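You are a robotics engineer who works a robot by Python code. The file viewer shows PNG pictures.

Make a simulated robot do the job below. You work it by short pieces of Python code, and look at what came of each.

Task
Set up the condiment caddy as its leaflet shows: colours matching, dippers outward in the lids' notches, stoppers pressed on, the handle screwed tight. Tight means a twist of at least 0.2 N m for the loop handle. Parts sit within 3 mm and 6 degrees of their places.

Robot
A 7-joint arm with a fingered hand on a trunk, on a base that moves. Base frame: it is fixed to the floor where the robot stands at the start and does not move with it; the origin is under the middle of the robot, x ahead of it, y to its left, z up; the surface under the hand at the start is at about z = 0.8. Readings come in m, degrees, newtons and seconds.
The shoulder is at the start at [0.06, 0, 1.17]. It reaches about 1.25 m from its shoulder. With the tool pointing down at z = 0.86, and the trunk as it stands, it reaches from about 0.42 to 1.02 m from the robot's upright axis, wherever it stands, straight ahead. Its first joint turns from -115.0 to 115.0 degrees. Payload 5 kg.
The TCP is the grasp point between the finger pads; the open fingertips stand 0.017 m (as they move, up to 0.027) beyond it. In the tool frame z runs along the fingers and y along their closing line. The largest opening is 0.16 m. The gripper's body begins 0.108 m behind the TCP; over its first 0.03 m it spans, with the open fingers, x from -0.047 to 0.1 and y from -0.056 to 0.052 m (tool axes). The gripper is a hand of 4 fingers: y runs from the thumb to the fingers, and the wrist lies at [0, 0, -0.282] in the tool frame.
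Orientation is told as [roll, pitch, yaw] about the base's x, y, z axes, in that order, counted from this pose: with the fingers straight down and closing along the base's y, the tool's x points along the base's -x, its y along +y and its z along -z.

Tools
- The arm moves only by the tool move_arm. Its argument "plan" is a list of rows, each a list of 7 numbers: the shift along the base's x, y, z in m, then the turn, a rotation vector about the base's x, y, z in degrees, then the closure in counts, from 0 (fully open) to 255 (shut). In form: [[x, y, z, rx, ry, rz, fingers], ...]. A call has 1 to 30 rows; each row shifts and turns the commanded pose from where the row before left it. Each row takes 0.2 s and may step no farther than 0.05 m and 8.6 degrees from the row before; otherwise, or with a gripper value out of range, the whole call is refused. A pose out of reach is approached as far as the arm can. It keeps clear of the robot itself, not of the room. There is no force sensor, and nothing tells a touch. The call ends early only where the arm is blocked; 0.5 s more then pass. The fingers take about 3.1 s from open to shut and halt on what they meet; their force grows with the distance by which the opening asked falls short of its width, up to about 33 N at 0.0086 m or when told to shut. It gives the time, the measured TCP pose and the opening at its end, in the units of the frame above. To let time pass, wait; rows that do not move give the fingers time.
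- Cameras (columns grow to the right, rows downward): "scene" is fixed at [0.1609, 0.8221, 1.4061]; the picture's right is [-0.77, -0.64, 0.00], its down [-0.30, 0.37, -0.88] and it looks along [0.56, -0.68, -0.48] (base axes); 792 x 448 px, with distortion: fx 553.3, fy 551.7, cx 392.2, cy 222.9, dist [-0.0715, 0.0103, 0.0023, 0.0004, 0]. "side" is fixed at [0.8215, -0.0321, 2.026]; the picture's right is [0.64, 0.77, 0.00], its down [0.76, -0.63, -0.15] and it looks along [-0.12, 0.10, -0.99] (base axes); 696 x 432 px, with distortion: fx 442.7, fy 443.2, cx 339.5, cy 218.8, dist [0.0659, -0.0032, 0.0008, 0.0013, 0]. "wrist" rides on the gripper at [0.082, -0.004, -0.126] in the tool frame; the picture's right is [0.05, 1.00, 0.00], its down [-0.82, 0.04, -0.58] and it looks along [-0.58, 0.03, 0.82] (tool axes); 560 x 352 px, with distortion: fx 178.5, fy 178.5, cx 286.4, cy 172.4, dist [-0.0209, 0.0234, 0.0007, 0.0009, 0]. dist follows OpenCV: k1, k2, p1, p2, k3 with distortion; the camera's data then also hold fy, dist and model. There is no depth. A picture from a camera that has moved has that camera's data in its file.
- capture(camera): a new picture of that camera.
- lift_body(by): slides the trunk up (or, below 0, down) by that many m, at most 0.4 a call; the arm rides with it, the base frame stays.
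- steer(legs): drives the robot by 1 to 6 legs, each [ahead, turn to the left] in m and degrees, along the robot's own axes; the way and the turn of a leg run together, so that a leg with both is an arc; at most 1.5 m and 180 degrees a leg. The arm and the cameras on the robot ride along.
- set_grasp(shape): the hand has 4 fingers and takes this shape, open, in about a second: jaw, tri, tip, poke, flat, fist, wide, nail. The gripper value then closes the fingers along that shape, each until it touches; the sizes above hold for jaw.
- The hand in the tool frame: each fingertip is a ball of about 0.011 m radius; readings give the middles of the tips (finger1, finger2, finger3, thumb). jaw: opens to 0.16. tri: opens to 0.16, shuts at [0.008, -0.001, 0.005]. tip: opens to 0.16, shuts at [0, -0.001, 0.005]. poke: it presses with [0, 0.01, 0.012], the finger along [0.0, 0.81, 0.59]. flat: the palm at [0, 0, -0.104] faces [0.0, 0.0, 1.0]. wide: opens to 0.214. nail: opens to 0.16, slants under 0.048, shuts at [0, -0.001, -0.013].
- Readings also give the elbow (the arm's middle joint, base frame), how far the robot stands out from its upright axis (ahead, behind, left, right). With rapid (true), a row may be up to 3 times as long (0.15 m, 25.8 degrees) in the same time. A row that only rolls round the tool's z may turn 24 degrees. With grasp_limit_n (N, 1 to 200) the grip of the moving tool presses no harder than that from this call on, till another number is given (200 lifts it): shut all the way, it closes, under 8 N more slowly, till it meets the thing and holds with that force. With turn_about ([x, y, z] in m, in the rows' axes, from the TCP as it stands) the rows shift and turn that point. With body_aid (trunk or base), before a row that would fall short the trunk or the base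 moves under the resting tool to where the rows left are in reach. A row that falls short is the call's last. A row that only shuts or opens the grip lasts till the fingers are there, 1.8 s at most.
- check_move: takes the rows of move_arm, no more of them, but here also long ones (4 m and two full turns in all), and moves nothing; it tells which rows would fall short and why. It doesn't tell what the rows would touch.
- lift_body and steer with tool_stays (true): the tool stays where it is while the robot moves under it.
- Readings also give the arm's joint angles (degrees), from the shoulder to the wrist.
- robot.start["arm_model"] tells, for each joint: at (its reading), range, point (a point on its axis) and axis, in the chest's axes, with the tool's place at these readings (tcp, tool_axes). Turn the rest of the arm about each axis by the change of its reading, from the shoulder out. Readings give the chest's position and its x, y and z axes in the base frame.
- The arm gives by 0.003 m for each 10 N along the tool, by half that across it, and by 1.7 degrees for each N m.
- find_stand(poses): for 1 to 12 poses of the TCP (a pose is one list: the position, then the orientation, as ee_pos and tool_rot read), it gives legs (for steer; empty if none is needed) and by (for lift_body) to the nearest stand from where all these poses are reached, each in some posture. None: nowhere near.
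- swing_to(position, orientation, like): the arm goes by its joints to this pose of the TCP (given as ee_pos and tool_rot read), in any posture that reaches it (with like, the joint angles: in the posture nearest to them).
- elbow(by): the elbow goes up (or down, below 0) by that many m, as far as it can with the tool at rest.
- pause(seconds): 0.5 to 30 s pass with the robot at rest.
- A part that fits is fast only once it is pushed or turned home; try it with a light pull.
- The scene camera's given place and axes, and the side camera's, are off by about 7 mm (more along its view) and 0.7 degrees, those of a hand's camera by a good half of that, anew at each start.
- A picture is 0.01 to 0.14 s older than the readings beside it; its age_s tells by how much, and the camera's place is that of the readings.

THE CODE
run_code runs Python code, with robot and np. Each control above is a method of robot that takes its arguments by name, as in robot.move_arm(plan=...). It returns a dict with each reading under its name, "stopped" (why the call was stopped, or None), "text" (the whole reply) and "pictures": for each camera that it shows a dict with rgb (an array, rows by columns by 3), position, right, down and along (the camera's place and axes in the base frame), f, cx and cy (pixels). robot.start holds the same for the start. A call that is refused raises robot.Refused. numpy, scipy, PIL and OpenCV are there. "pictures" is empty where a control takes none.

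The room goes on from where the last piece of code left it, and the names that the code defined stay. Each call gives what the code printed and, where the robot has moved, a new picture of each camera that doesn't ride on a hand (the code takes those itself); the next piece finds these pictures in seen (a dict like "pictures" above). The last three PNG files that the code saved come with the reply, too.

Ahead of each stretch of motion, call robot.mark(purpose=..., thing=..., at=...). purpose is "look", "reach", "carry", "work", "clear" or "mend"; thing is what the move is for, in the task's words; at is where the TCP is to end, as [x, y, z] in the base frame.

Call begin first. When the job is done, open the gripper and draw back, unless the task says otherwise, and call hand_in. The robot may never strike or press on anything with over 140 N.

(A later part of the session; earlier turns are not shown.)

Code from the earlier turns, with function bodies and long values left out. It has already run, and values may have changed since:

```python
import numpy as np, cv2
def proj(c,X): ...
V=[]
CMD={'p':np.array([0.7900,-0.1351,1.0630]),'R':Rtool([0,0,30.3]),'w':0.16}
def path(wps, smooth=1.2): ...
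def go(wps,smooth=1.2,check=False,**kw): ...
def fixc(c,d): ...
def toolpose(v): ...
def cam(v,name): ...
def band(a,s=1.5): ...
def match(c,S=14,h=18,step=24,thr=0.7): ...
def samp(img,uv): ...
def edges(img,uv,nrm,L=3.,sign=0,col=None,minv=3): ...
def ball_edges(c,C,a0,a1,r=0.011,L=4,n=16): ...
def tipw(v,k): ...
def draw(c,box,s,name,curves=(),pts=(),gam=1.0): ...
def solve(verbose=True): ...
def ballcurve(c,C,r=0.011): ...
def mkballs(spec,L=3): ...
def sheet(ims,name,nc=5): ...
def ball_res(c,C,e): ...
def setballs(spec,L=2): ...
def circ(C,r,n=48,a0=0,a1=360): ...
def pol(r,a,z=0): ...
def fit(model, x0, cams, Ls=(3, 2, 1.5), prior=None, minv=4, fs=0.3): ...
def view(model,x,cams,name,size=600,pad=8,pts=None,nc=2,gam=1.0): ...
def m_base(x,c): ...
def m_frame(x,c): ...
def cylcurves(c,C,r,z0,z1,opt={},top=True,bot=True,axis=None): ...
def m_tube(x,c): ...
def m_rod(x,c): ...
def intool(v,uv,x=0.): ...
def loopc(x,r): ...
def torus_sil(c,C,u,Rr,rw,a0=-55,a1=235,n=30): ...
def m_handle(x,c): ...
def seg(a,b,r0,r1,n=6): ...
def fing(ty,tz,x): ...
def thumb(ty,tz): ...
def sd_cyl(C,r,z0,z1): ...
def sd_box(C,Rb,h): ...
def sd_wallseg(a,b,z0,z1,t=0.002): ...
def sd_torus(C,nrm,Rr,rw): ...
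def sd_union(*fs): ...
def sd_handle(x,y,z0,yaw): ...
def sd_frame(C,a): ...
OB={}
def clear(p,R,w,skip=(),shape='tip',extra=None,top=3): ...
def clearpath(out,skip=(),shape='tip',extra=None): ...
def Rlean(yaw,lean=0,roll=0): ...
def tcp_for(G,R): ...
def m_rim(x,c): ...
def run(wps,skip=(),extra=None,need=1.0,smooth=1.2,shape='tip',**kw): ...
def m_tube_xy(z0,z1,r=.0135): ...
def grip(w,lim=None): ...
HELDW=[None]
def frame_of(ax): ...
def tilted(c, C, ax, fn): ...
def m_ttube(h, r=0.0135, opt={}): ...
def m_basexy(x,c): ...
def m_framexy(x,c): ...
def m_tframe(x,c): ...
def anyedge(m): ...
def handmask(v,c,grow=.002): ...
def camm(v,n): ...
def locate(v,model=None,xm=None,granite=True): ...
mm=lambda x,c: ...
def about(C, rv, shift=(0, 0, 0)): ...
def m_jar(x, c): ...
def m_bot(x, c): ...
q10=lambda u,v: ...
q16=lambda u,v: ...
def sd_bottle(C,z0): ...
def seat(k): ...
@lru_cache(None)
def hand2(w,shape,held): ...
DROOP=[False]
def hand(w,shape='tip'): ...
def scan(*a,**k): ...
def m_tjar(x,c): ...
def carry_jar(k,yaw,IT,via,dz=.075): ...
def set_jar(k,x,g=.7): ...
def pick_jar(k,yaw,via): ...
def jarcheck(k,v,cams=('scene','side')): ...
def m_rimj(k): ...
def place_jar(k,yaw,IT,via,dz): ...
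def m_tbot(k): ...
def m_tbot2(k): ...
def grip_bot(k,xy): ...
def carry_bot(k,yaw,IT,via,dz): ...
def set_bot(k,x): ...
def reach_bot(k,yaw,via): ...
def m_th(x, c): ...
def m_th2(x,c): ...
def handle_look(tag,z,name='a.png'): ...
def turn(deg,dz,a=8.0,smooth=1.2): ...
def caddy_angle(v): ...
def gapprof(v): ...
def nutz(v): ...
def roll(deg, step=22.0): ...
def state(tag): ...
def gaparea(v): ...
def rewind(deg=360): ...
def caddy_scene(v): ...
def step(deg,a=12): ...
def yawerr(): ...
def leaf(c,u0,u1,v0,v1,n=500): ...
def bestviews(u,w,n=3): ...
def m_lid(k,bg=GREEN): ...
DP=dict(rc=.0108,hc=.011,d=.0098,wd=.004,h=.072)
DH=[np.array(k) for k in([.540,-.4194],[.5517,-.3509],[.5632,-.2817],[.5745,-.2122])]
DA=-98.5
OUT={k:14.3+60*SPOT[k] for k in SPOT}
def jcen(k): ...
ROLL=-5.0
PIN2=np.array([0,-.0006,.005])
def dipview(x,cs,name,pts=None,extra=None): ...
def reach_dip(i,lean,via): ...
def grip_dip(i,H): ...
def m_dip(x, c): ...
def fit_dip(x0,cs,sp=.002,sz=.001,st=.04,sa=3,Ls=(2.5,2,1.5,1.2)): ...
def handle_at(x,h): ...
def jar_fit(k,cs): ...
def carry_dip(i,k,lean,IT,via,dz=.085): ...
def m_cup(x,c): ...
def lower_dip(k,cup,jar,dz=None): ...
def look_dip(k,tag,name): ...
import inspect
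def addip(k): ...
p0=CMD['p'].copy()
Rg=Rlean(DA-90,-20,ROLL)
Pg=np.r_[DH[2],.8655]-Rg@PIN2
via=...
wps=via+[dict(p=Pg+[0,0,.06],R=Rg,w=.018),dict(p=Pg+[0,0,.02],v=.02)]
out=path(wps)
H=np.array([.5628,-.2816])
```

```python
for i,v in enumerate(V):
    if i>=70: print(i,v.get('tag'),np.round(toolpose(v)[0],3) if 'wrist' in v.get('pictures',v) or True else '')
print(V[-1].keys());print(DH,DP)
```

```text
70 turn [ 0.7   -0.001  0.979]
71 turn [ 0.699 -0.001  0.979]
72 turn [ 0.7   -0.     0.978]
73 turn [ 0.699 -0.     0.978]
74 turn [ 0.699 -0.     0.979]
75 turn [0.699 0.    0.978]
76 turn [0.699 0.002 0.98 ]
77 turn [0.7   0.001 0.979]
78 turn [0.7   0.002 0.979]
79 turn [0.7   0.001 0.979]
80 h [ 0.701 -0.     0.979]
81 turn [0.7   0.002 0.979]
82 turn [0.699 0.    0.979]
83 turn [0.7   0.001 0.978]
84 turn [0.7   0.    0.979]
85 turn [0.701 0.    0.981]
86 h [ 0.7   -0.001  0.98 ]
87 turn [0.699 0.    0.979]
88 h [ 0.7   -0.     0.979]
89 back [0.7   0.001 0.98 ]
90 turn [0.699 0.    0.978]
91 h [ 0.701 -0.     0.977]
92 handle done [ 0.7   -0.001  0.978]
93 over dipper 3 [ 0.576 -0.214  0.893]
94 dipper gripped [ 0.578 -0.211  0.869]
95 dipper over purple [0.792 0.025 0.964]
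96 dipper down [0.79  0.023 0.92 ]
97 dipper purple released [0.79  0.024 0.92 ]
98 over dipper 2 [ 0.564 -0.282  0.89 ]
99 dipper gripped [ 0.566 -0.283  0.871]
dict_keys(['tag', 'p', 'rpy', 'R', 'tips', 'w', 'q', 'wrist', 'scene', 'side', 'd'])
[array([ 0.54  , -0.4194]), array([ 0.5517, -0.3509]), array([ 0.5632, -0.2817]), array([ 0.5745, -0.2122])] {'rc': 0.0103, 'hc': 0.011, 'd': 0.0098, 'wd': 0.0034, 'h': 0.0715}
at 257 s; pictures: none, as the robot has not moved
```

```python
def good_views(C,idx,dmax=.3):
    o=[]
    for i in idx:
        v=V[i]
        if 'wrist' not in v: continue
        c=camm(v,'wrist');d=np.linalg.norm(c['position']-C);uv=proj(c,np.array([C,C+[0,0,.06]]))
        if d<dmax and (uv>15).all() and (uv[:,0]<545).all() and (uv[:,1]<340).all() and (C-c['position'])@c['along']>0: o.append((i,round(d,3),round(np.degrees(np.arctan2(*(C-c['position'])[1::-1]))),'d' in v))
    return o
for i in range(4): print(i,good_views(np.r_[DH[i],.805],range(len(V))))
```

```text
0 [(28, np.float64(0.299), -130, True), (29, np.float64(0.281), -130, True), (98, np.float64(0.266), -138, True), (99, np.float64(0.254), -138, True)]
1 [(28, np.float64(0.273), -149, True), (29, np.float64(0.254), -149, True), (32, np.float64(0.283), -94, True), (33, np.float64(0.266), -93, True), (93, np.float64(0.267), -138, True), (94, np.float64(0.254), -138, True), (98, np.float64(0.233), -155, True), (99, np.float64(0.219), -155, True)]
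2 [(32, np.float64(0.258), -89, True), (33, np.float64(0.239), -87, True), (93, np.float64(0.235), -156, True), (94, np.float64(0.218), -155, True), (98, np.float64(0.218), 176, True), (99, np.float64(0.203), 176, True)]
3 [(32, np.float64(0.251), 28, True), (33, np.float64(0.231), 21, True), (93, np.float64(0.221), 175, True), (94, np.float64(0.202), 177, True), (98, np.float64(0.225), 145, True), (99, np.float64(0.211), 145, True)]
at 257 s; pictures: none, as the robot has not moved
```

```python
for i,idx in ((2,[32,33,93,94,98]),(1,[28,32,33,93,98,99]),(0,[28,29,98,99])):
    cs=[camm(V[j],'wrist') for j in idx]+[camm(V[97],'scene')]
    C=DH[i]-pol(.0098,DA)[:2]
    for a0 in (-92,-105):
        x=fit(m_dip,[*C,.8025,0,0,a0],cs,Ls=(2,1.5,1.2),prior=[.002,.002,.0005,.0001,.0001,20],minv=2.5);print(i,x,round(fit.rms,2),x[:2]+pol(.0098,x[5])[:2])
    if i==2:
        ims=view(m_dip,x,cs,None,420,10,fit.pts,gam=.85);sheet(ims,'a.png',6)
    if i==1:
        ims=view(m_dip,x,cs,None,420,10,fit.pts,gam=.85);sheet(ims,'b.png',7)
```

```text
2 [  0.5639  -0.2723   0.8006  -0.       0.     -93.4877] 0.3 [ 0.5633 -0.2821]
2 [  0.5648  -0.2723   0.8013   0.       0.     -99.064 ] 0.31 [ 0.5632 -0.282 ]
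1 [   0.5535   -0.341     0.8012   -0.       -0.     -100.153 ] 0.39 [ 0.5518 -0.3507]
1 [   0.5535   -0.341     0.8012   -0.       -0.     -100.2011] 0.4 [ 0.5518 -0.3507]
0 [  0.5416  -0.4101   0.8011  -0.       0.     -99.9585] 0.45 [ 0.5399 -0.4198]
0 [  0.5415  -0.4101   0.801   -0.       0.     -99.2938] 0.43 [ 0.5399 -0.4198]
at 257 s; pictures: none, as the robot has not moved
```

View a.png

```text
The path a.png is not an absolute path, it should start with `/`. Maybe you meant /a.png?
```

```python
p,R=toolpose(V[-1])
IT=R.T@(np.r_[.5631,-.2819,.802+.0625]-p);print(IT)
IT=np.array([-.0003,-.002,IT[2]]);
k='white'
Rp=Rlean(OUT[k]-90,-20,ROLL);Pp=np.r_[jcen(k)+pol(.0193,OUT[k])[:2],.8527+.0625]-Rp@IT
DROOP[0]=True;print(clear(Pp,Rp,0.0),clear(Pp,Rp,.016));DROOP[0]=False
x,xj=carry_dip(2,'white',-20,IT,lambda Pp,Rp:[dict(p=[.572,-.15,1.0],R=Rlean(-222,-20,ROLL))],dz=.085)
```

```text
[-0.0003 -0.0009  0.0068]
[(18.3, 'jar white', 'thumb'), (19.9, 'handle', 'thumb'), (30.4, 'sleeve', 'thumb')] [(16.9, 'handle', 'thumb'), (17.6, 'jar white', 'thumb'), (26.4, 'sleeve', 'thumb')]
15 rows; clear [(2.8, 'jar white', 'held', 14), (20.1, 'rimR', 'held', 0), (20.7, 'dip1', 'idle', 0), (23.7, 'handle', 'thumb', 14), (24.0, 'stopper green', 'idle', 0)]
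{'stopped': None, 'time_s': 260.6, 'ee_pos': [0.6071, -0.026, 0.9665], 'tool_rot': [5.2, -19.8, 102.7], 'grip_width': 0.0002, 'joint angles': [20.7, 25.4, -39.1, 132.8, 35.1, 51.2, 109.2], 'robot x, y, heading': [0.1814, 0.0515, 30.2], 'chest position': [0.1831, 0.0486, 1.1691]}
tips [[0.03, 0.0943, 0.0047], [0.0, 0.0069, 0.0054], [-0.0299, 0.0992, 0.0031], [0.0003, -0.0128, 0.0027]]
err mm [-1.5 -0.2  2.6] deg [-0.09 -0.14  0.18]
view 100 dipper over white cam in tool [ 0.0821 -0.0038 -0.1232] [-35.298    0.0753  87.1555]
locate 24 granite; [ 0.2 -1.5  0. ] [ 0.   -0.01  0.21] rms 0.12 tool-cmd [-1.7 -1.1  0.9] tool-read [-0.2 -0.9 -1.7]
[  0.6177  -0.0219   0.8962  -0.0062   0.0074 199.043    0.0003   0.0003] 0.2678413548778426 expected [ 0.6171 -0.0216  0.8959]
jar [ 0.6281 -0.018   0.8865] 0.16 vs [ 0.628  -0.0181]
radial,tangential: cup [0.0111 0.0012 0.0097] pinch [0.0211 0.0014 0.0722] tilt [ 0.0042 -0.0087  0.    ]
at 261 s; pictures: scene, side, a.png
```

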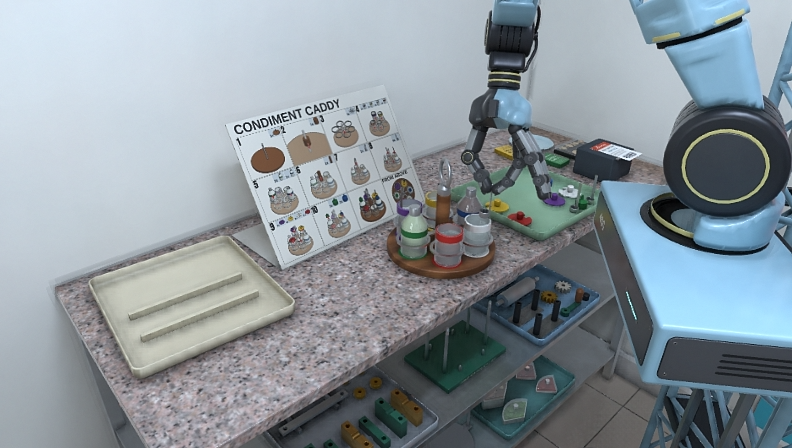

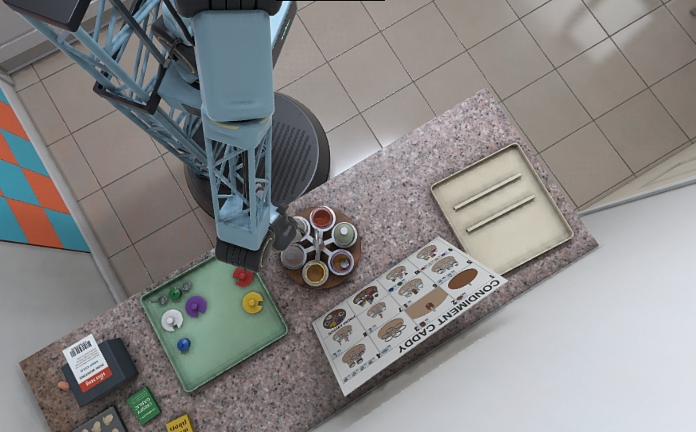

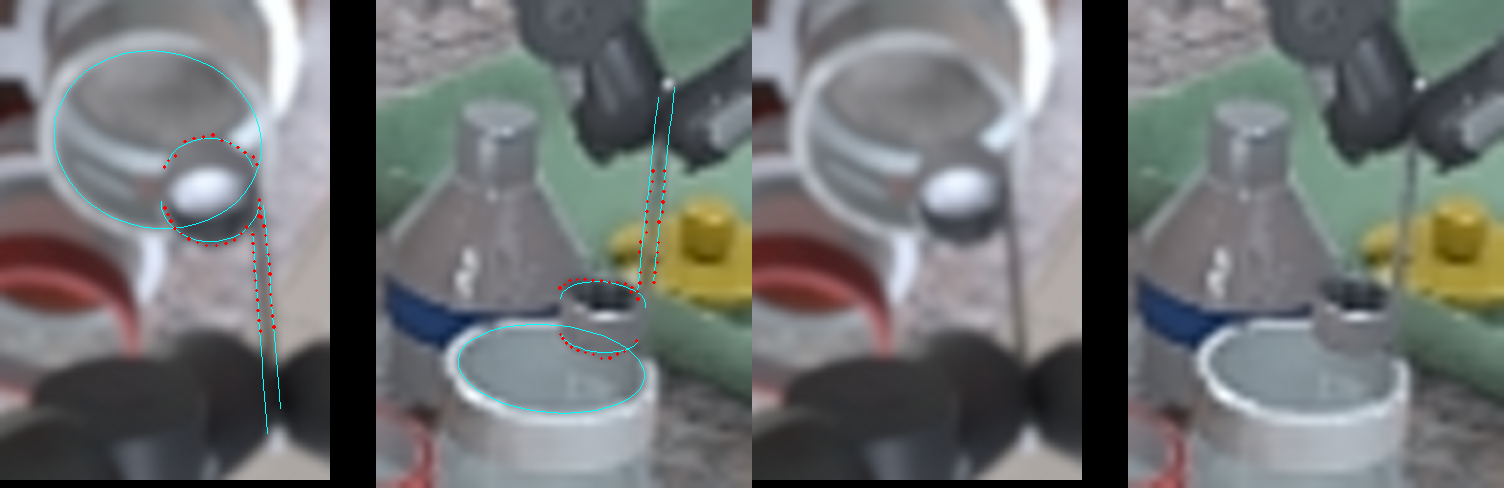

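```python
v=V[-1];c=camm(v,'wrist');ims=[]
for k,vv in (('white',V[-1]),('red',V[-1]),('yellow',V[95]),('purple',V[95])):
    c=camm(vv,'wrist');cur=[circ([*jcen(k),.887],.0229),circ([*jcen(k),.8527],.0229)]
    uv=proj(c,np.concatenate(cur));lo=uv.min(0)-10;hi=uv.max(0)+10
    m=lambda x,c,cur=cur:[(q,{}) for q in cur]
    ims+=view(m,[0],[c],None,420,10,None,gam=.85)
    ims.append(draw(c,[*lo,*hi],max(1,int(420/(hi-lo).max())),None,(),(),.85))
sheet(ims,'a.png',4)
```

```text
at 261 s; pictures: a.png
```

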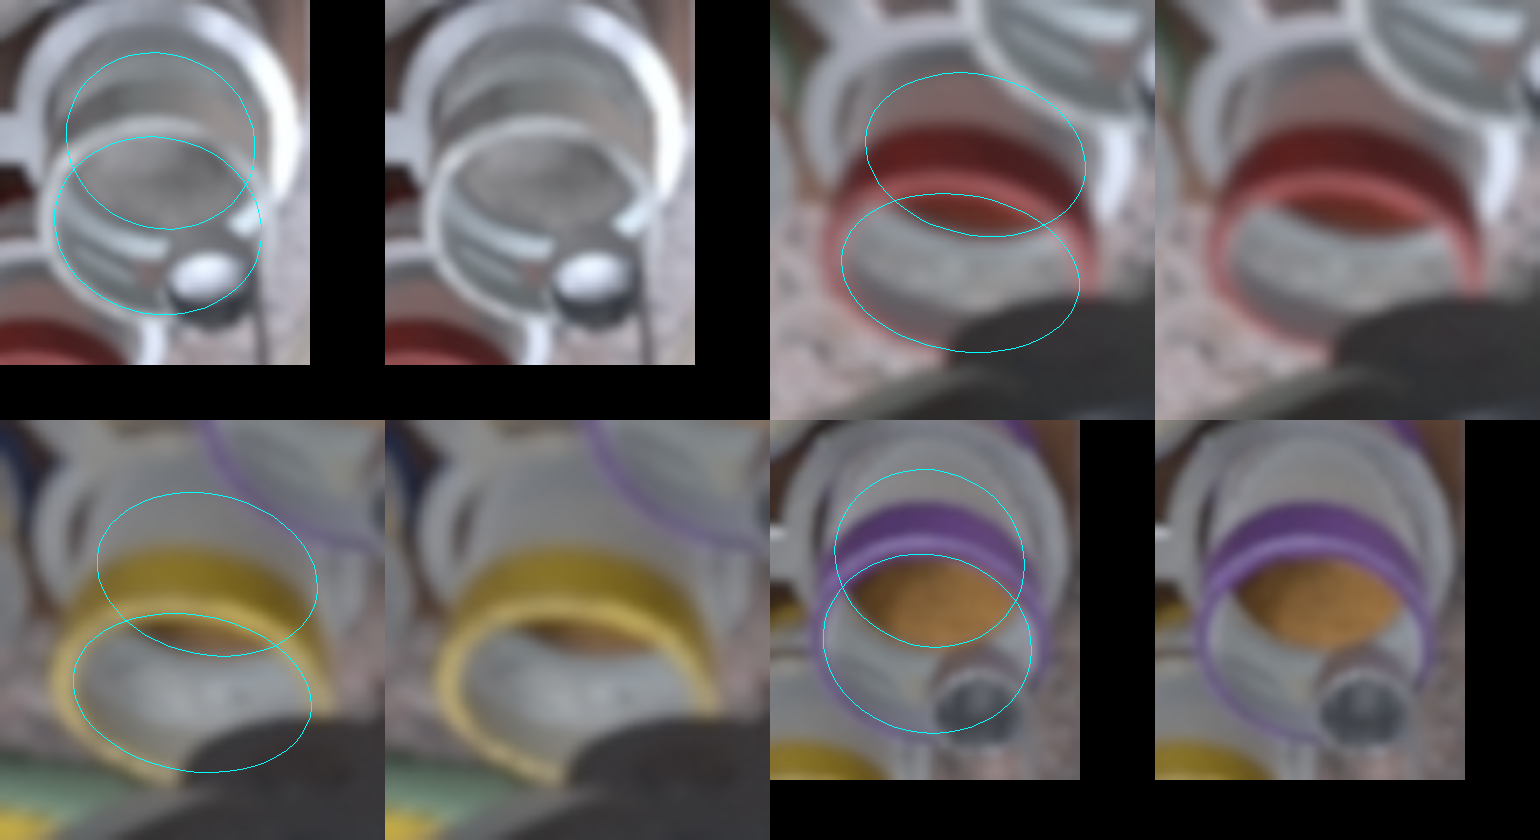

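```python
lower_dip('white',np.array([.6174,-.0218,.8961]),xj)
v=look_dip('white','dipper white down','a.png')
```

```text
shift [0.0017 0.0012 0.    ] -0.04310000000000003
{'stopped': None, 'time_s': 262.4, 'ee_pos': [0.6106, -0.0246, 0.9233], 'tool_rot': [5.3, -19.7, 102.7], 'grip_width': 0.0002, 'joint angles': [23.5, 30.5, -35.8, 133.0, 40.4, 47.6, 104.3], 'robot x, y, heading': [0.1814, 0.0515, 30.2], 'chest position': [0.183, 0.0485, 1.1691]}
tips [[0.03, 0.0943, 0.0047], [0.0, 0.0069, 0.0054], [-0.0299, 0.0992, 0.0031], [0.0003, -0.0128, 0.0027]]
err mm [ 0.3 -0.1  2.5] deg [-0.21 -0.07  0.21]
view 101 dipper white down cam in tool [ 0.0814 -0.0037 -0.1251] [-35.3536  -0.1472  87.104 ]
locate 13 granite; [-1.  -1.7 -1.4] [-0.02  0.02  0.15] rms 0.14 tool-cmd [-0.7 -0.9  1.5] tool-read [-1.  -0.9 -1. ]
pinch [ 0.6103 -0.0226  0.9159] nominal [ 0.6093 -0.0229  0.9152]
at 262 s; pictures: scene, side, a.png
```

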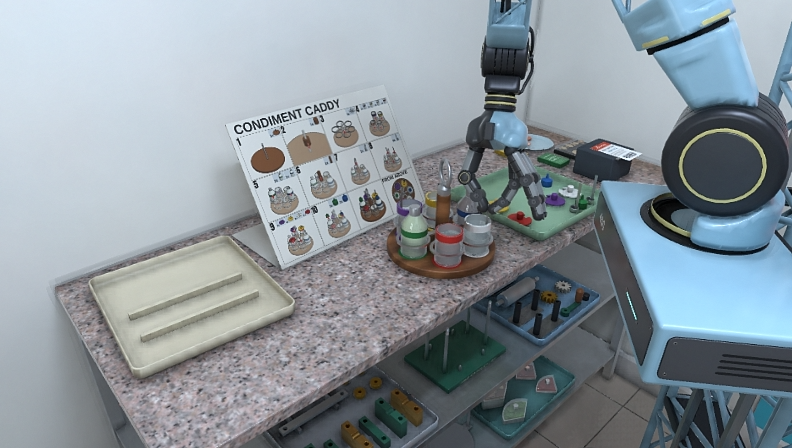

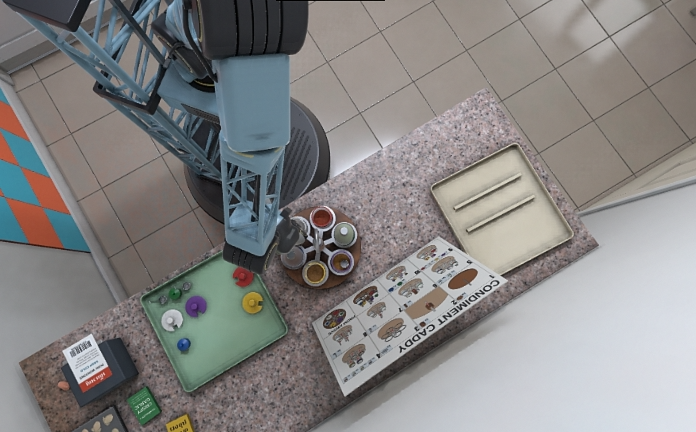

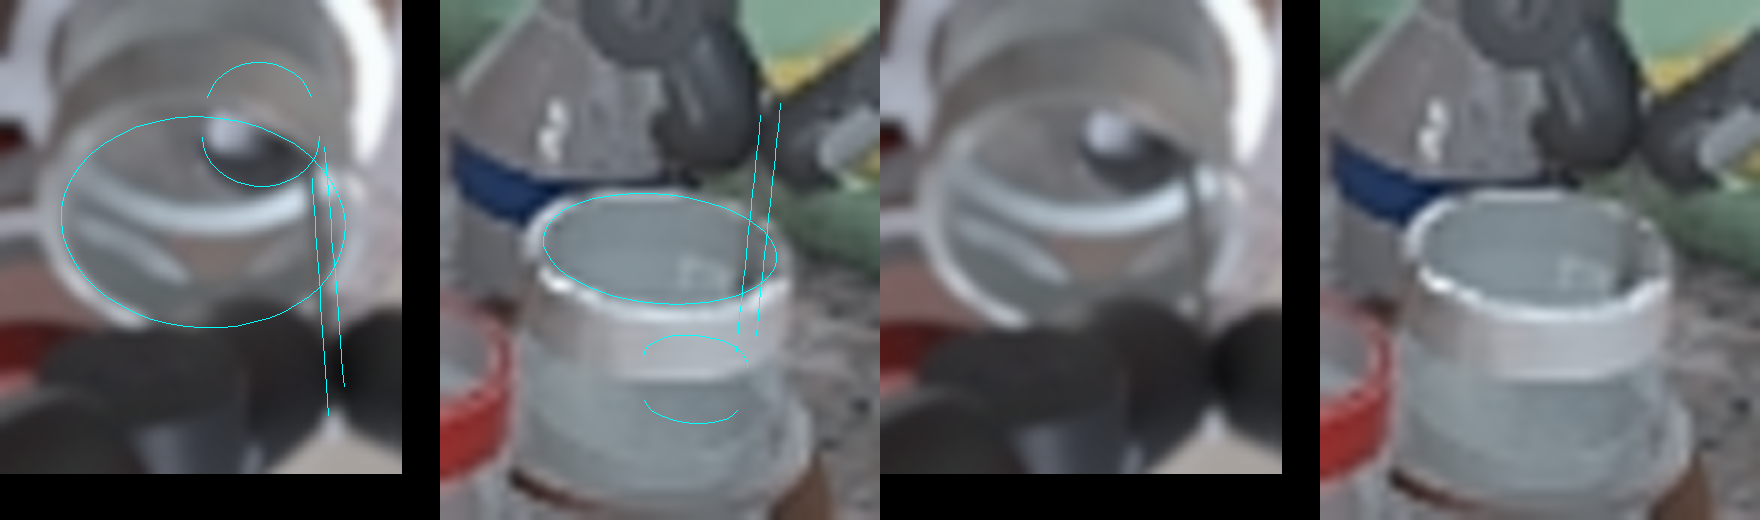

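```python
go([dict(p=CMD['p']+[-.0007,-.0002,-.0005],v=.005)])
robot.mark(purpose='clear',thing='dipper',at=(CMD['p']+[0,0,.06]).tolist())
grip(.016);HELDW[0]=None
v=look_dip('white','dipper white released','a.png');addip('white')
p0=CMD['p'].copy()
for k,i in (('yellow',1),('red',0)):
  for lean in (-20,0,15,20,30):
    Rp=Rlean(OUT[k]-90,lean,ROLL);Pp=np.r_[jcen(k)+pol(.0193,OUT[k])[:2],.8527+.0625]-Rp@IT
    Rg=Rlean(DA-90,lean,ROLL);Pg=np.r_[DH[i],.8655]-Rg@PIN2
    DROOP[0]=True;print(k,lean,clear(Pp,Rp,.016,top=2),clear(Pg,Rg,.018,['dip%d'%i],top=2));DROOP[0]=False
```

```text
{'stopped': None, 'time_s': 262.9, 'ee_pos': [0.6107, -0.0245, 0.9234], 'tool_rot': [5.3, -19.7, 102.7], 'grip_width': 0.0002, 'joint angles': [23.5, 30.4, -35.8, 133.0, 40.3, 47.6, 104.4], 'robot x, y, heading': [0.1814, 0.0515, 30.2], 'chest position': [0.183, 0.0485, 1.1691]}
tips [[0.03, 0.0943, 0.0047], [0.0, 0.0069, 0.0054], [-0.0299, 0.0992, 0.0031], [0.0003, -0.0128, 0.0027]]
err mm [1.1 0.2 3.1] deg [-0.21 -0.07  0.21]
{'stopped': None, 'time_s': 264.5, 'ee_pos': [0.6107, -0.0245, 0.9228], 'tool_rot': [5.3, -19.7, 102.7], 'grip_width': 0.0162, 'joint angles': [23.5, 30.5, -35.7, 133.0, 40.4, 47.6, 104.3], 'robot x, y, heading': [0.1814, 0.0515, 30.2], 'chest position': [0.183, 0.0485, 1.1691]}
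tips [[0.0301, 0.1229, -0.013], [-0.0003, 0.0173, 0.0077], [-0.0296, 0.1219, -0.0126], [-0.0001, -0.021, 0.0043]]
view 102 dipper white released cam in tool [ 0.0814 -0.0037 -0.1251] [-35.3277  -0.1526  87.0935]
locate 13 granite; [-0.9 -1.6 -1.5] [-0.01  0.02  0.16] rms 0.15 tool-cmd [ 0.1 -0.6  1.4] tool-read [-1.  -0.8 -1.1]
pinch [ 0.6105 -0.0225  0.9153] nominal [ 0.6093 -0.0229  0.9152]
yellow -20 [(-2.6, 'handle', 'thumb'), (17.6, 'jar yellow', 'thumb')] [(15.7, 'stopper green', 'mid'), (19.6, 'dip0', 'mid')]
yellow 0 [(-12.2, 'handle', 'thumb'), (17.9, 'jar yellow', 'thumb')] [(15.6, 'stopper green', 'mid'), (19.2, 'dip0', 'mid')]
yellow 15 [(1.3, 'handle', 'thumb'), (17.9, 'jar yellow', 'thumb')] [(15.7, 'stopper green', 'mid'), (19.1, 'dip0', 'mid')]
yellow 20 [(6.3, 'handle', 'thumb'), (17.8, 'jar yellow', 'thumb')] [(15.7, 'stopper green', 'mid'), (19.0, 'dip0', 'mid')]
yellow 30 [(15.9, 'handle', 'thumb'), (17.7, 'jar yellow', 'thumb')] [(15.7, 'stopper green', 'mid'), (19.0, 'dip0', 'mid')]
red -20 [(-1.1, 'handle', 'thumb'), (17.6, 'jar red', 'thumb')] [(5.2, 'printer', 'idle'), (15.2, 'dip1', 'thumb')]
red 0 [(-12.7, 'handle', 'thumb'), (17.9, 'jar red', 'thumb')] [(14.3, 'printer', 'idle'), (15.0, 'dip1', 'thumb')]
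red 15 [(-0.1, 'handle', 'thumb'), (17.9, 'jar red', 'thumb')] [(15.7, 'dip1', 'thumb'), (19.2, 'stopper green', 'thumb')]
red 20 [(4.9, 'handle', 'thumb'), (17.8, 'jar red', 'thumb')] [(16.1, 'dip1', 'thumb'), (19.2, 'stopper green', 'thumb')]
red 30 [(14.5, 'handle', 'thumb'), (17.7, 'jar red', 'thumb')] [(17.2, 'dip1', 'thumb'), (19.1, 'stopper green', 'thumb')]
at 265 s; pictures: scene, side, a.png
```

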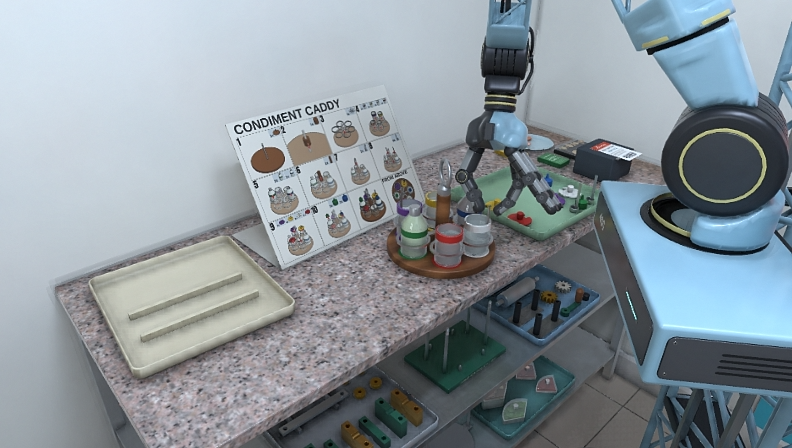

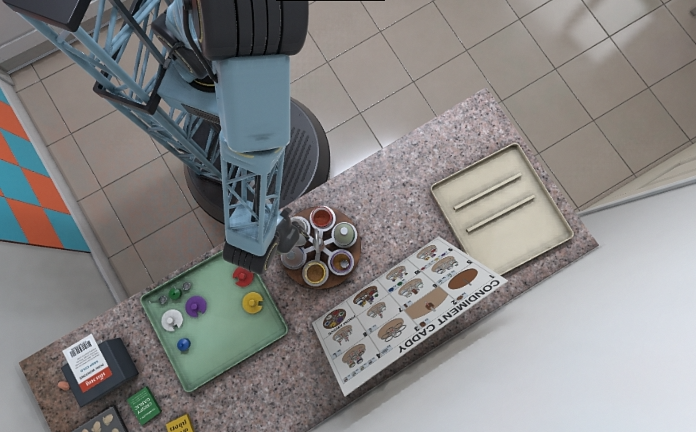

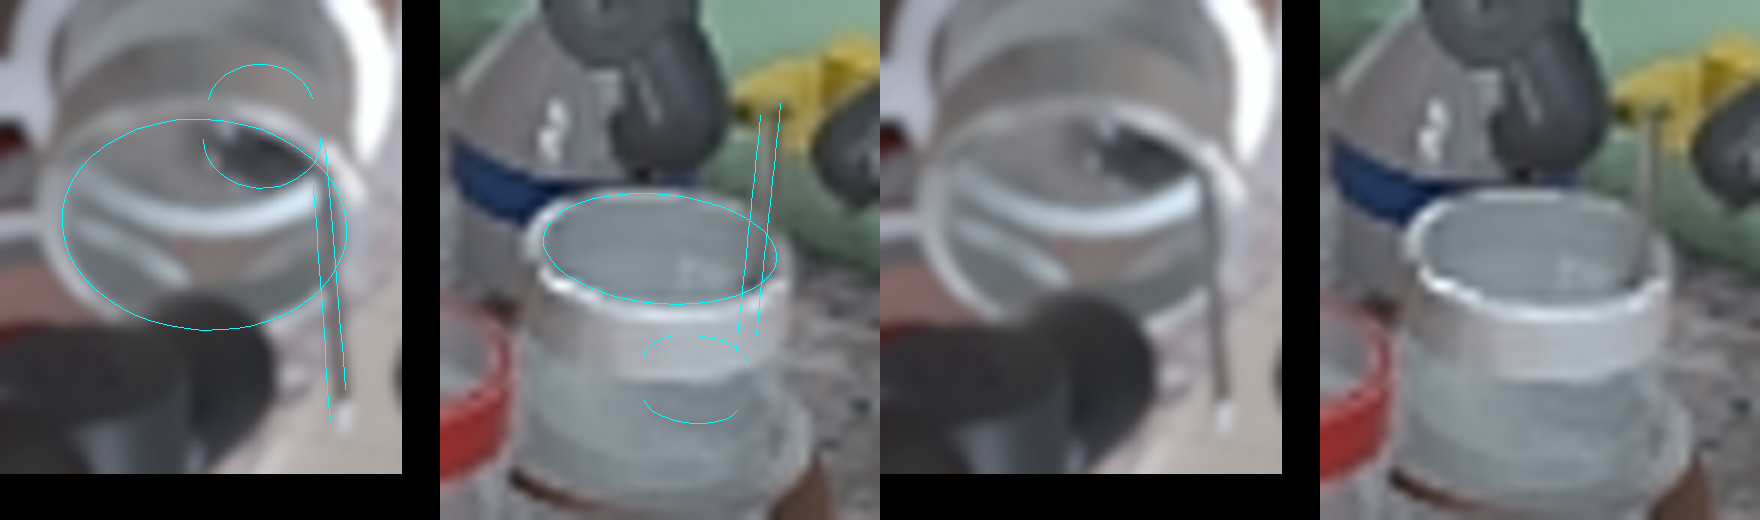

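```python
via=[dict(p=p0+[0,0,.025],v=.015),dict(p=p0+[-.008,-.012,.06],v=.035),dict(p=[.565,-.2,.99],R=Rlean(-222,5,ROLL),w=.018)]
Rg=Rlean(DA-90,30,ROLL);Pg=np.r_[DH[1],.8655]-Rg@PIN2
wps=via+[dict(p=Pg+[0,0,.06],R=Rg,w=.018),dict(p=Pg+[0,0,.02],v=.02),dict(p=Pg)]
go(wps,check=True);
out=path(wps);print(len(out),clearpath(out,(),'tip',None))
```

```text
18 rows every row is in reach
fingertips at the last pose, as now bent (base frame): [[0.551, -0.473, 0.91], [0.55, -0.37, 0.868], [0.499, -0.467, 0.88], [0.554, -0.331, 0.868]]
18 [(4.1, 'dip white', 'thumb', 1), (5.2, 'dip1', 'thumb', 17), (15.7, 'stopper green', 'mid', 17), (16.2, 'handle', 'thumb', 0), (18.3, 'jar white', 'thumb', 0)]
at 265 s; pictures: scene, side
```

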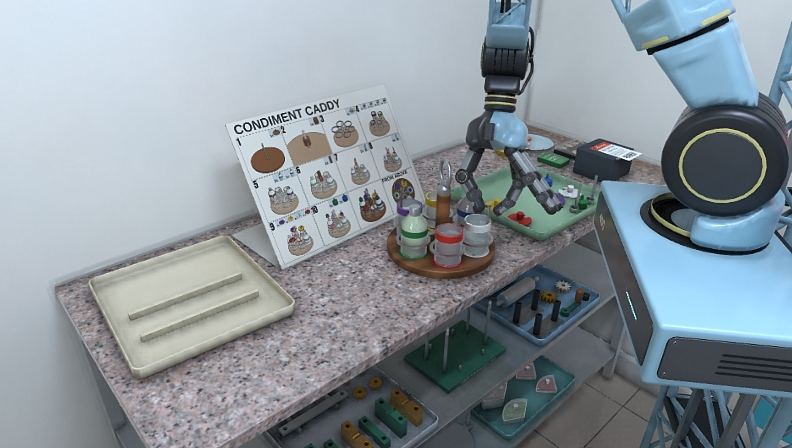

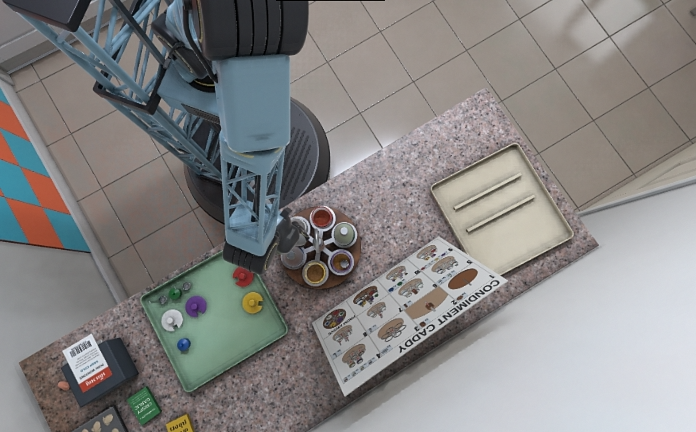

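```python
DH[1]=np.array([.5518,-.3507]);DA=-99.3
x=reach_dip(1,30,via)
```

```text
[(15.8, 'stopper green', 'mid'), (19.4, 'dip0', 'mid'), (28.5, 'rimR', 'idle')]
17 rows; clear [(4.1, 'dip white', 'thumb', 1), (7.8, 'dip1', 'thumb', 16), (16.3, 'handle', 'thumb', 0), (18.4, 'jar white', 'thumb', 0), (25.7, 'sleeve', 'thumb', 0)]
{'stopped': None, 'time_s': 269.6, 'ee_pos': [0.5495, -0.3513, 0.8946], 'tool_rot': [5.9, 29.9, 173.7], 'grip_width': 0.0177, 'joint angles': [86.6, 30.7, -9.7, 137.9, 111.2, 28.2, -74.2], 'robot x, y, heading': [0.1814, 0.0515, 30.2], 'chest position': [0.1831, 0.0485, 1.1691]}
tips [[0.0302, 0.1253, -0.0147], [0.0004, 0.0191, 0.0067], [-0.0293, 0.125, -0.0153], [0.0006, -0.022, 0.0037]]
err mm [ 0.2 -0.8  4.7] deg [-0.12 -0.01  0.05]
view 103 over dipper 1 cam in tool [ 0.0791 -0.0041 -0.1231] [-35.1216   0.0234  87.1879]
locate 68 granite; [ 1.  -1.3  1.4] [0.   0.06 0.07] rms 0.09 tool-cmd [ 0.  -1.8  2.9] tool-read [-0.2 -1.1 -1.9]
[  0.5519  -0.3411   0.8011  -0.       0.     -92.2435] 0.1724852456592472 handle [ 0.5515 -0.3509] [ 0.5518 -0.3507]
at 270 s; pictures: scene, side
```

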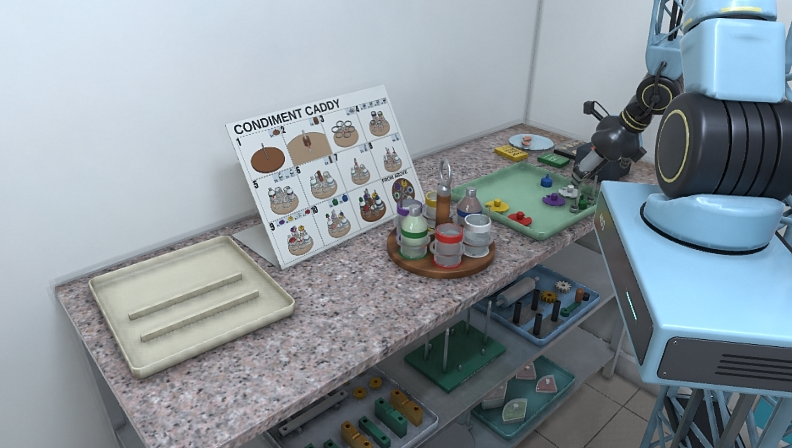

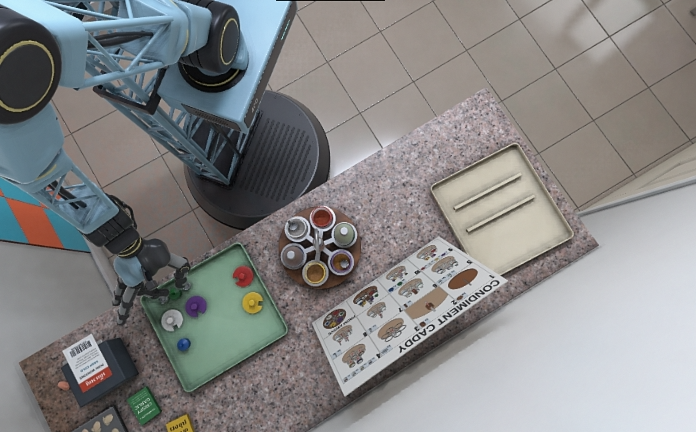

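```python
v=V[-1];c=camm(v,'wrist')
a=draw(c,[200,110,380,260],7,None,(),(),.85)
sheet([a]+view(m_dip,x,[c],None,600,14,fit.pts[:1],gam=.85),'a.png',2)
```

```text
at 270 s; pictures: none, as the robot has not moved
```

```python
import os
print(os.getcwd(),[(f,os.path.getsize(f)) for f in os.listdir('.') if f.endswith('.png')][:40])
from PIL import Image
print(Image.open('a.png').size)
```

```text
/workdir/runs/start0 [('fill.png', 337313), ('lids.png', 842885), ('a.png', 685708), ('c.png', 999294), ('pr.png', 513414), ('dip.png', 889588), ('b.png', 562245)]
(2520, 1050)
at 270 s; pictures: none, as the robot has not moved
```

```python
def sheet(ims,name,nc=5):
    w=max(i.size[0] for i in ims);h=max(i.size[1] for i in ims)
    S=Image.new('RGB',(w*min(nc,len(ims)),h*((len(ims)+nc-1)//nc)))
    for j,im in enumerate(ims): S.paste(im,((j%nc)*w,(j//nc)*h))
    s=min(1,1900/S.size[0],1500/S.size[1])
    if s<1: S=S.resize((int(S.size[0]*s),int(S.size[1]*s)),Image.LANCZOS)
    S.save(name)
sheet([a]+view(m_dip,x,[c],None,600,14,fit.pts[:1],gam=.85),'a.png',2)
```

```text
at 270 s; pictures: a.png
```

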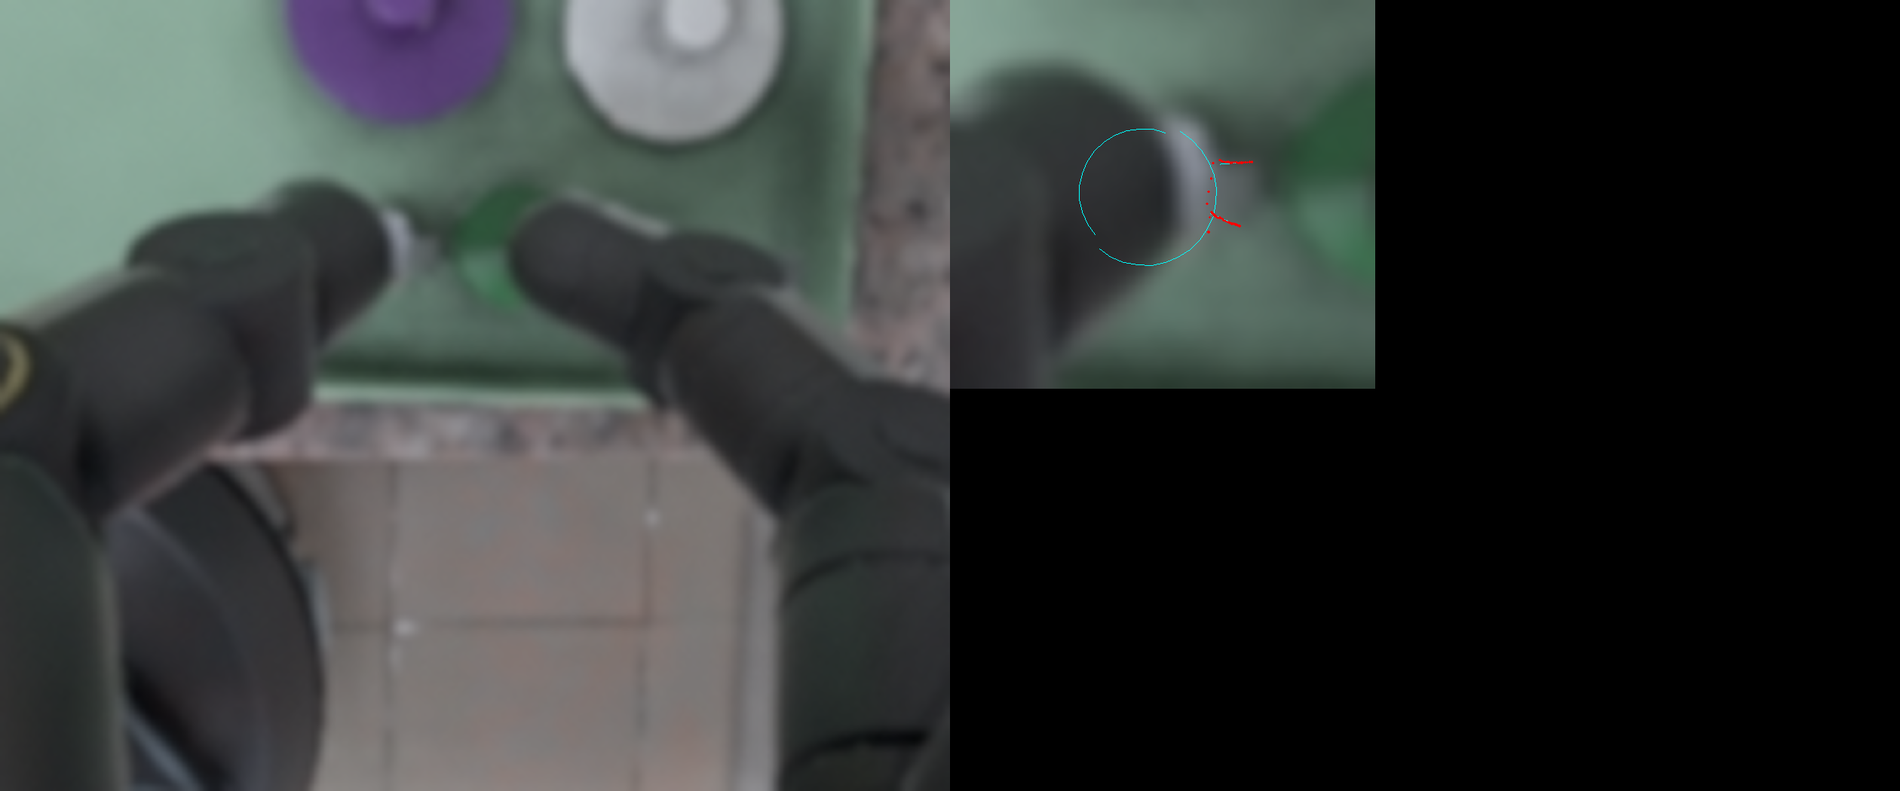

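```python
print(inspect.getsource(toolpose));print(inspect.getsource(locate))
x=grip_dip(1,DH[1])
p,R=toolpose(V[-1]);print('IT',R.T@(np.r_[DH[1],.802+.0625]-p))
```

```text
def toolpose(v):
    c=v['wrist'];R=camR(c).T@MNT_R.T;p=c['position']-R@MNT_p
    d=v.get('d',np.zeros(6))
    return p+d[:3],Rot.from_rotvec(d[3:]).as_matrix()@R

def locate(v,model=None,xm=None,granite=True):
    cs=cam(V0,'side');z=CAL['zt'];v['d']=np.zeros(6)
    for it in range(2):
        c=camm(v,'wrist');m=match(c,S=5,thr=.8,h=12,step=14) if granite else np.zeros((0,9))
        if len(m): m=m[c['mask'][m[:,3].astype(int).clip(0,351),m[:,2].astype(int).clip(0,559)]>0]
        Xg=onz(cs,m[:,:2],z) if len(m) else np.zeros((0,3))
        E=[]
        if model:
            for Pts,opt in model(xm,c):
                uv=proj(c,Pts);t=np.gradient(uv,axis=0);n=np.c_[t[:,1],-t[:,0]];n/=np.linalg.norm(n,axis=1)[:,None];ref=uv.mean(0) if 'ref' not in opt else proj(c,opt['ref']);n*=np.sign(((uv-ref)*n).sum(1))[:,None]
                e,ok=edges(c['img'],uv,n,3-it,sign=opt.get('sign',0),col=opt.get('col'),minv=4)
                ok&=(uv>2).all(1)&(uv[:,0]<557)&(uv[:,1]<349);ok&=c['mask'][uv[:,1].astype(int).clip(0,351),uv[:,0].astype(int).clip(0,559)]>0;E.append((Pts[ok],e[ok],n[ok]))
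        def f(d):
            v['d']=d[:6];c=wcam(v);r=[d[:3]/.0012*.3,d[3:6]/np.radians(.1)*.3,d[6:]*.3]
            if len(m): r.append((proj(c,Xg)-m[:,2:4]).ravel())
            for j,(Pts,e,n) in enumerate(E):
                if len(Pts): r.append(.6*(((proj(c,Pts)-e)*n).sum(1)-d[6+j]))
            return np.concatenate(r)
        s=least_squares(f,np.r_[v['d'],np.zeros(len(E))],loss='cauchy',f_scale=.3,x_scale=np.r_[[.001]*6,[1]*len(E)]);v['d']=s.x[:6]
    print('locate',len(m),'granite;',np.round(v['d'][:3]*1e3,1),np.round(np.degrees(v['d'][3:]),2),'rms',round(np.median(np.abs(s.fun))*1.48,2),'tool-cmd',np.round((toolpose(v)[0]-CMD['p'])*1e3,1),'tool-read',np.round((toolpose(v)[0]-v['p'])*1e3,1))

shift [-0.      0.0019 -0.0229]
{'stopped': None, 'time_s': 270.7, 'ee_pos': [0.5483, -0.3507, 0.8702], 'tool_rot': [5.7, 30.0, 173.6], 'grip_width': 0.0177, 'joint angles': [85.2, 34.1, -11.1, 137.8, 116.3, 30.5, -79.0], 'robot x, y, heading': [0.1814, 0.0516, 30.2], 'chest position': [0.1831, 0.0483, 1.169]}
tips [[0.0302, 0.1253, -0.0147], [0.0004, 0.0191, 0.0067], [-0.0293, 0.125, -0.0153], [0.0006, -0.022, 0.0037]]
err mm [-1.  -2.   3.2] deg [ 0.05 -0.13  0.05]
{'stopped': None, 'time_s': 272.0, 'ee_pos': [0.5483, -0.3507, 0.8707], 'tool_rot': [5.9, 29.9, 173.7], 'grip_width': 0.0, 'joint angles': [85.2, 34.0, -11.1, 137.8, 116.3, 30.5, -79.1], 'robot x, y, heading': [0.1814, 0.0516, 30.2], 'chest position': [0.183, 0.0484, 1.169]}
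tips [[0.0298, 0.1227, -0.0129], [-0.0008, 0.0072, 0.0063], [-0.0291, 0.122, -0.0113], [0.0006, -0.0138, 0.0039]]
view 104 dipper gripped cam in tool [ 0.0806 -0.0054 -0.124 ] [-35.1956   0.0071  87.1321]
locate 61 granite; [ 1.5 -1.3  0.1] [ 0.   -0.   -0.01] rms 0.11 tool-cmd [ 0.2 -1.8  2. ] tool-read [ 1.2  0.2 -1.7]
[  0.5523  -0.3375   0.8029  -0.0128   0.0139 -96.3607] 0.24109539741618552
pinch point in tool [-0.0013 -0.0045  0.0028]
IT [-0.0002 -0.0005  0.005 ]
at 272 s; pictures: scene, side, a.png
```

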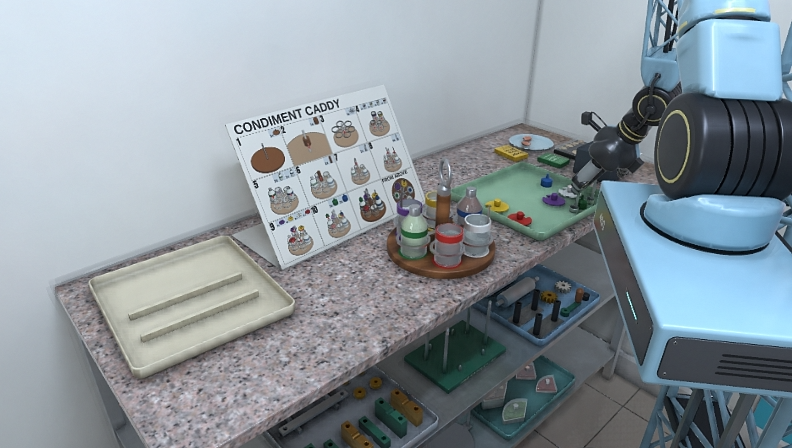

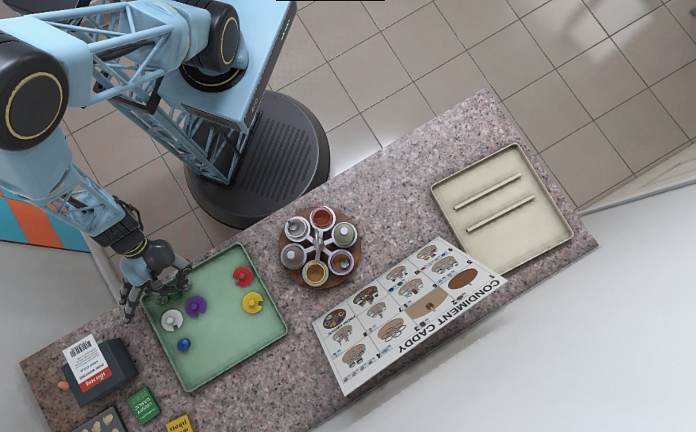

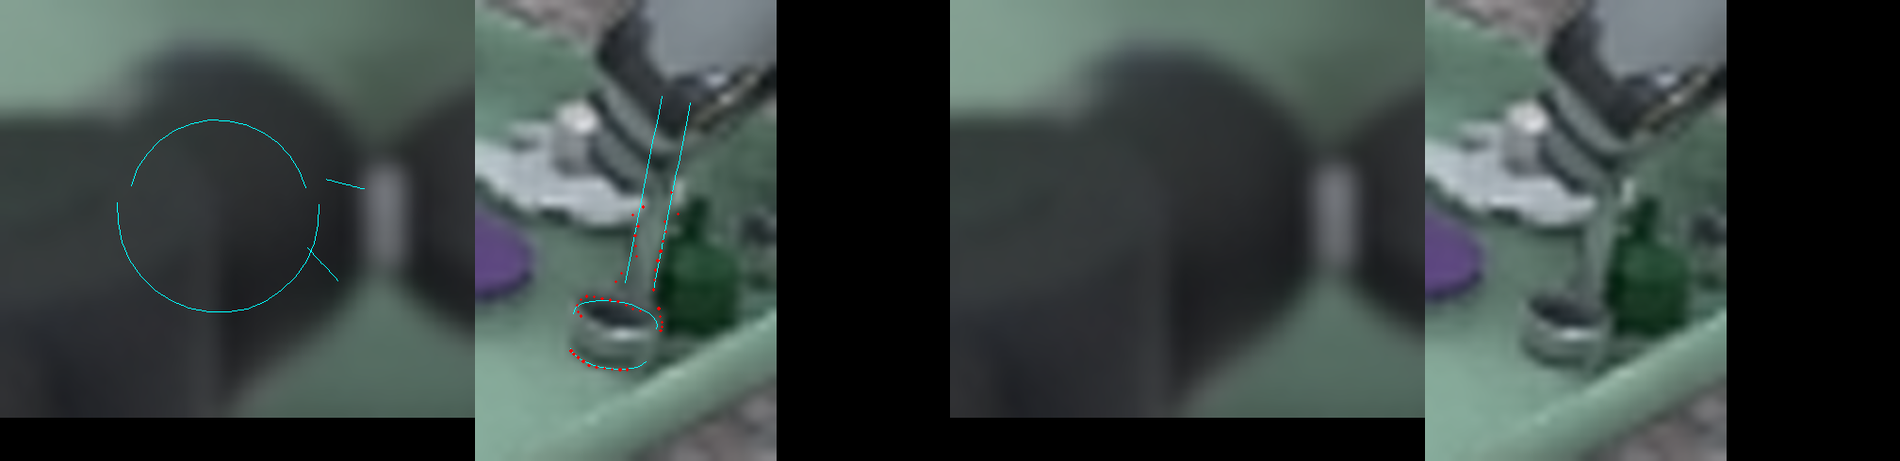

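```python
IT=np.array([-.0003,-.002,.005]);k='yellow'
Rp=Rlean(OUT[k]-90,30,ROLL);Pp=np.r_[jcen(k)+pol(.0193,OUT[k])[:2],.895+.0625]-Rp@IT
p0=CMD['p'].copy()
vf=lambda Pp,Rp:[dict(p=[.70,-.19,1.0],R=Rlean(-155,30,ROLL))]
o=go([dict(p=p0+[0,0,.085])]+vf(Pp,Rp)+[dict(p=Pp+[0,0,.03],R=Rp),dict(p=Pp+[0,0,-.045])],check=True)
x,xj=carry_dip(1,k,30,IT,vf,dz=.085)
```

```text
15 rows every row is in reach
fingertips at the last pose, as now bent (base frame): [[0.861, -0.142, 0.957], [0.771, -0.073, 0.915], [0.826, -0.179, 0.926], [0.756, -0.059, 0.915]]
16 rows; clear [(2.8, 'jar yellow', 'held', 15), (9.8, 'stopper green', 'held', 0), (18.7, 'handle', 'thumb', 15), (19.8, 'dip0', 'idle', 0), (20.0, 'rimR', 'held', 0)]
{'stopped': None, 'time_s': 275.6, 'ee_pos': [0.7648, -0.069, 0.966], 'tool_rot': [5.8, 29.7, -132.8], 'grip_width': 0.0, 'joint angles': [66.3, 24.2, 7.8, 131.1, 66.5, 26.2, -46.1], 'robot x, y, heading': [0.1814, 0.0516, 30.2], 'chest position': [0.1831, 0.0485, 1.1694]}
tips [[0.0305, 0.0951, 0.0033], [-0.0008, 0.0072, 0.0063], [-0.0298, 0.0986, 0.0031], [0.0001, -0.0128, 0.0034]]
err mm [1.2 0.6 3.9] deg [-0.15  0.1   0.  ]
view 105 dipper over yellow cam in tool [ 0.0803 -0.0052 -0.1242] [-35.3267  -0.0568  86.9923]
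locate 174 granite; [ 1.9 -0.9 -0.5] [ 0.12 -0.05  0.06] rms 0.08 tool-cmd [ 1.4 -0.4  1.6] tool-read [ 0.2 -1.  -2.2]
[  0.757   -0.0598   0.8959   0.2609  -0.434  312.6401   0.0004   0.0022] 0.363731855698808 expected [ 0.7586 -0.0603  0.8966]
jar [ 0.7511 -0.0546  0.8865] 0.31 vs [ 0.7507 -0.0531]
radial,tangential: cup [0.0079 0.0006 0.0094] pinch [ 0.0441 -0.0065  0.0608] tilt [ 0.4928 -0.1164  0.    ]
at 276 s; pictures: scene, side, a.png
```

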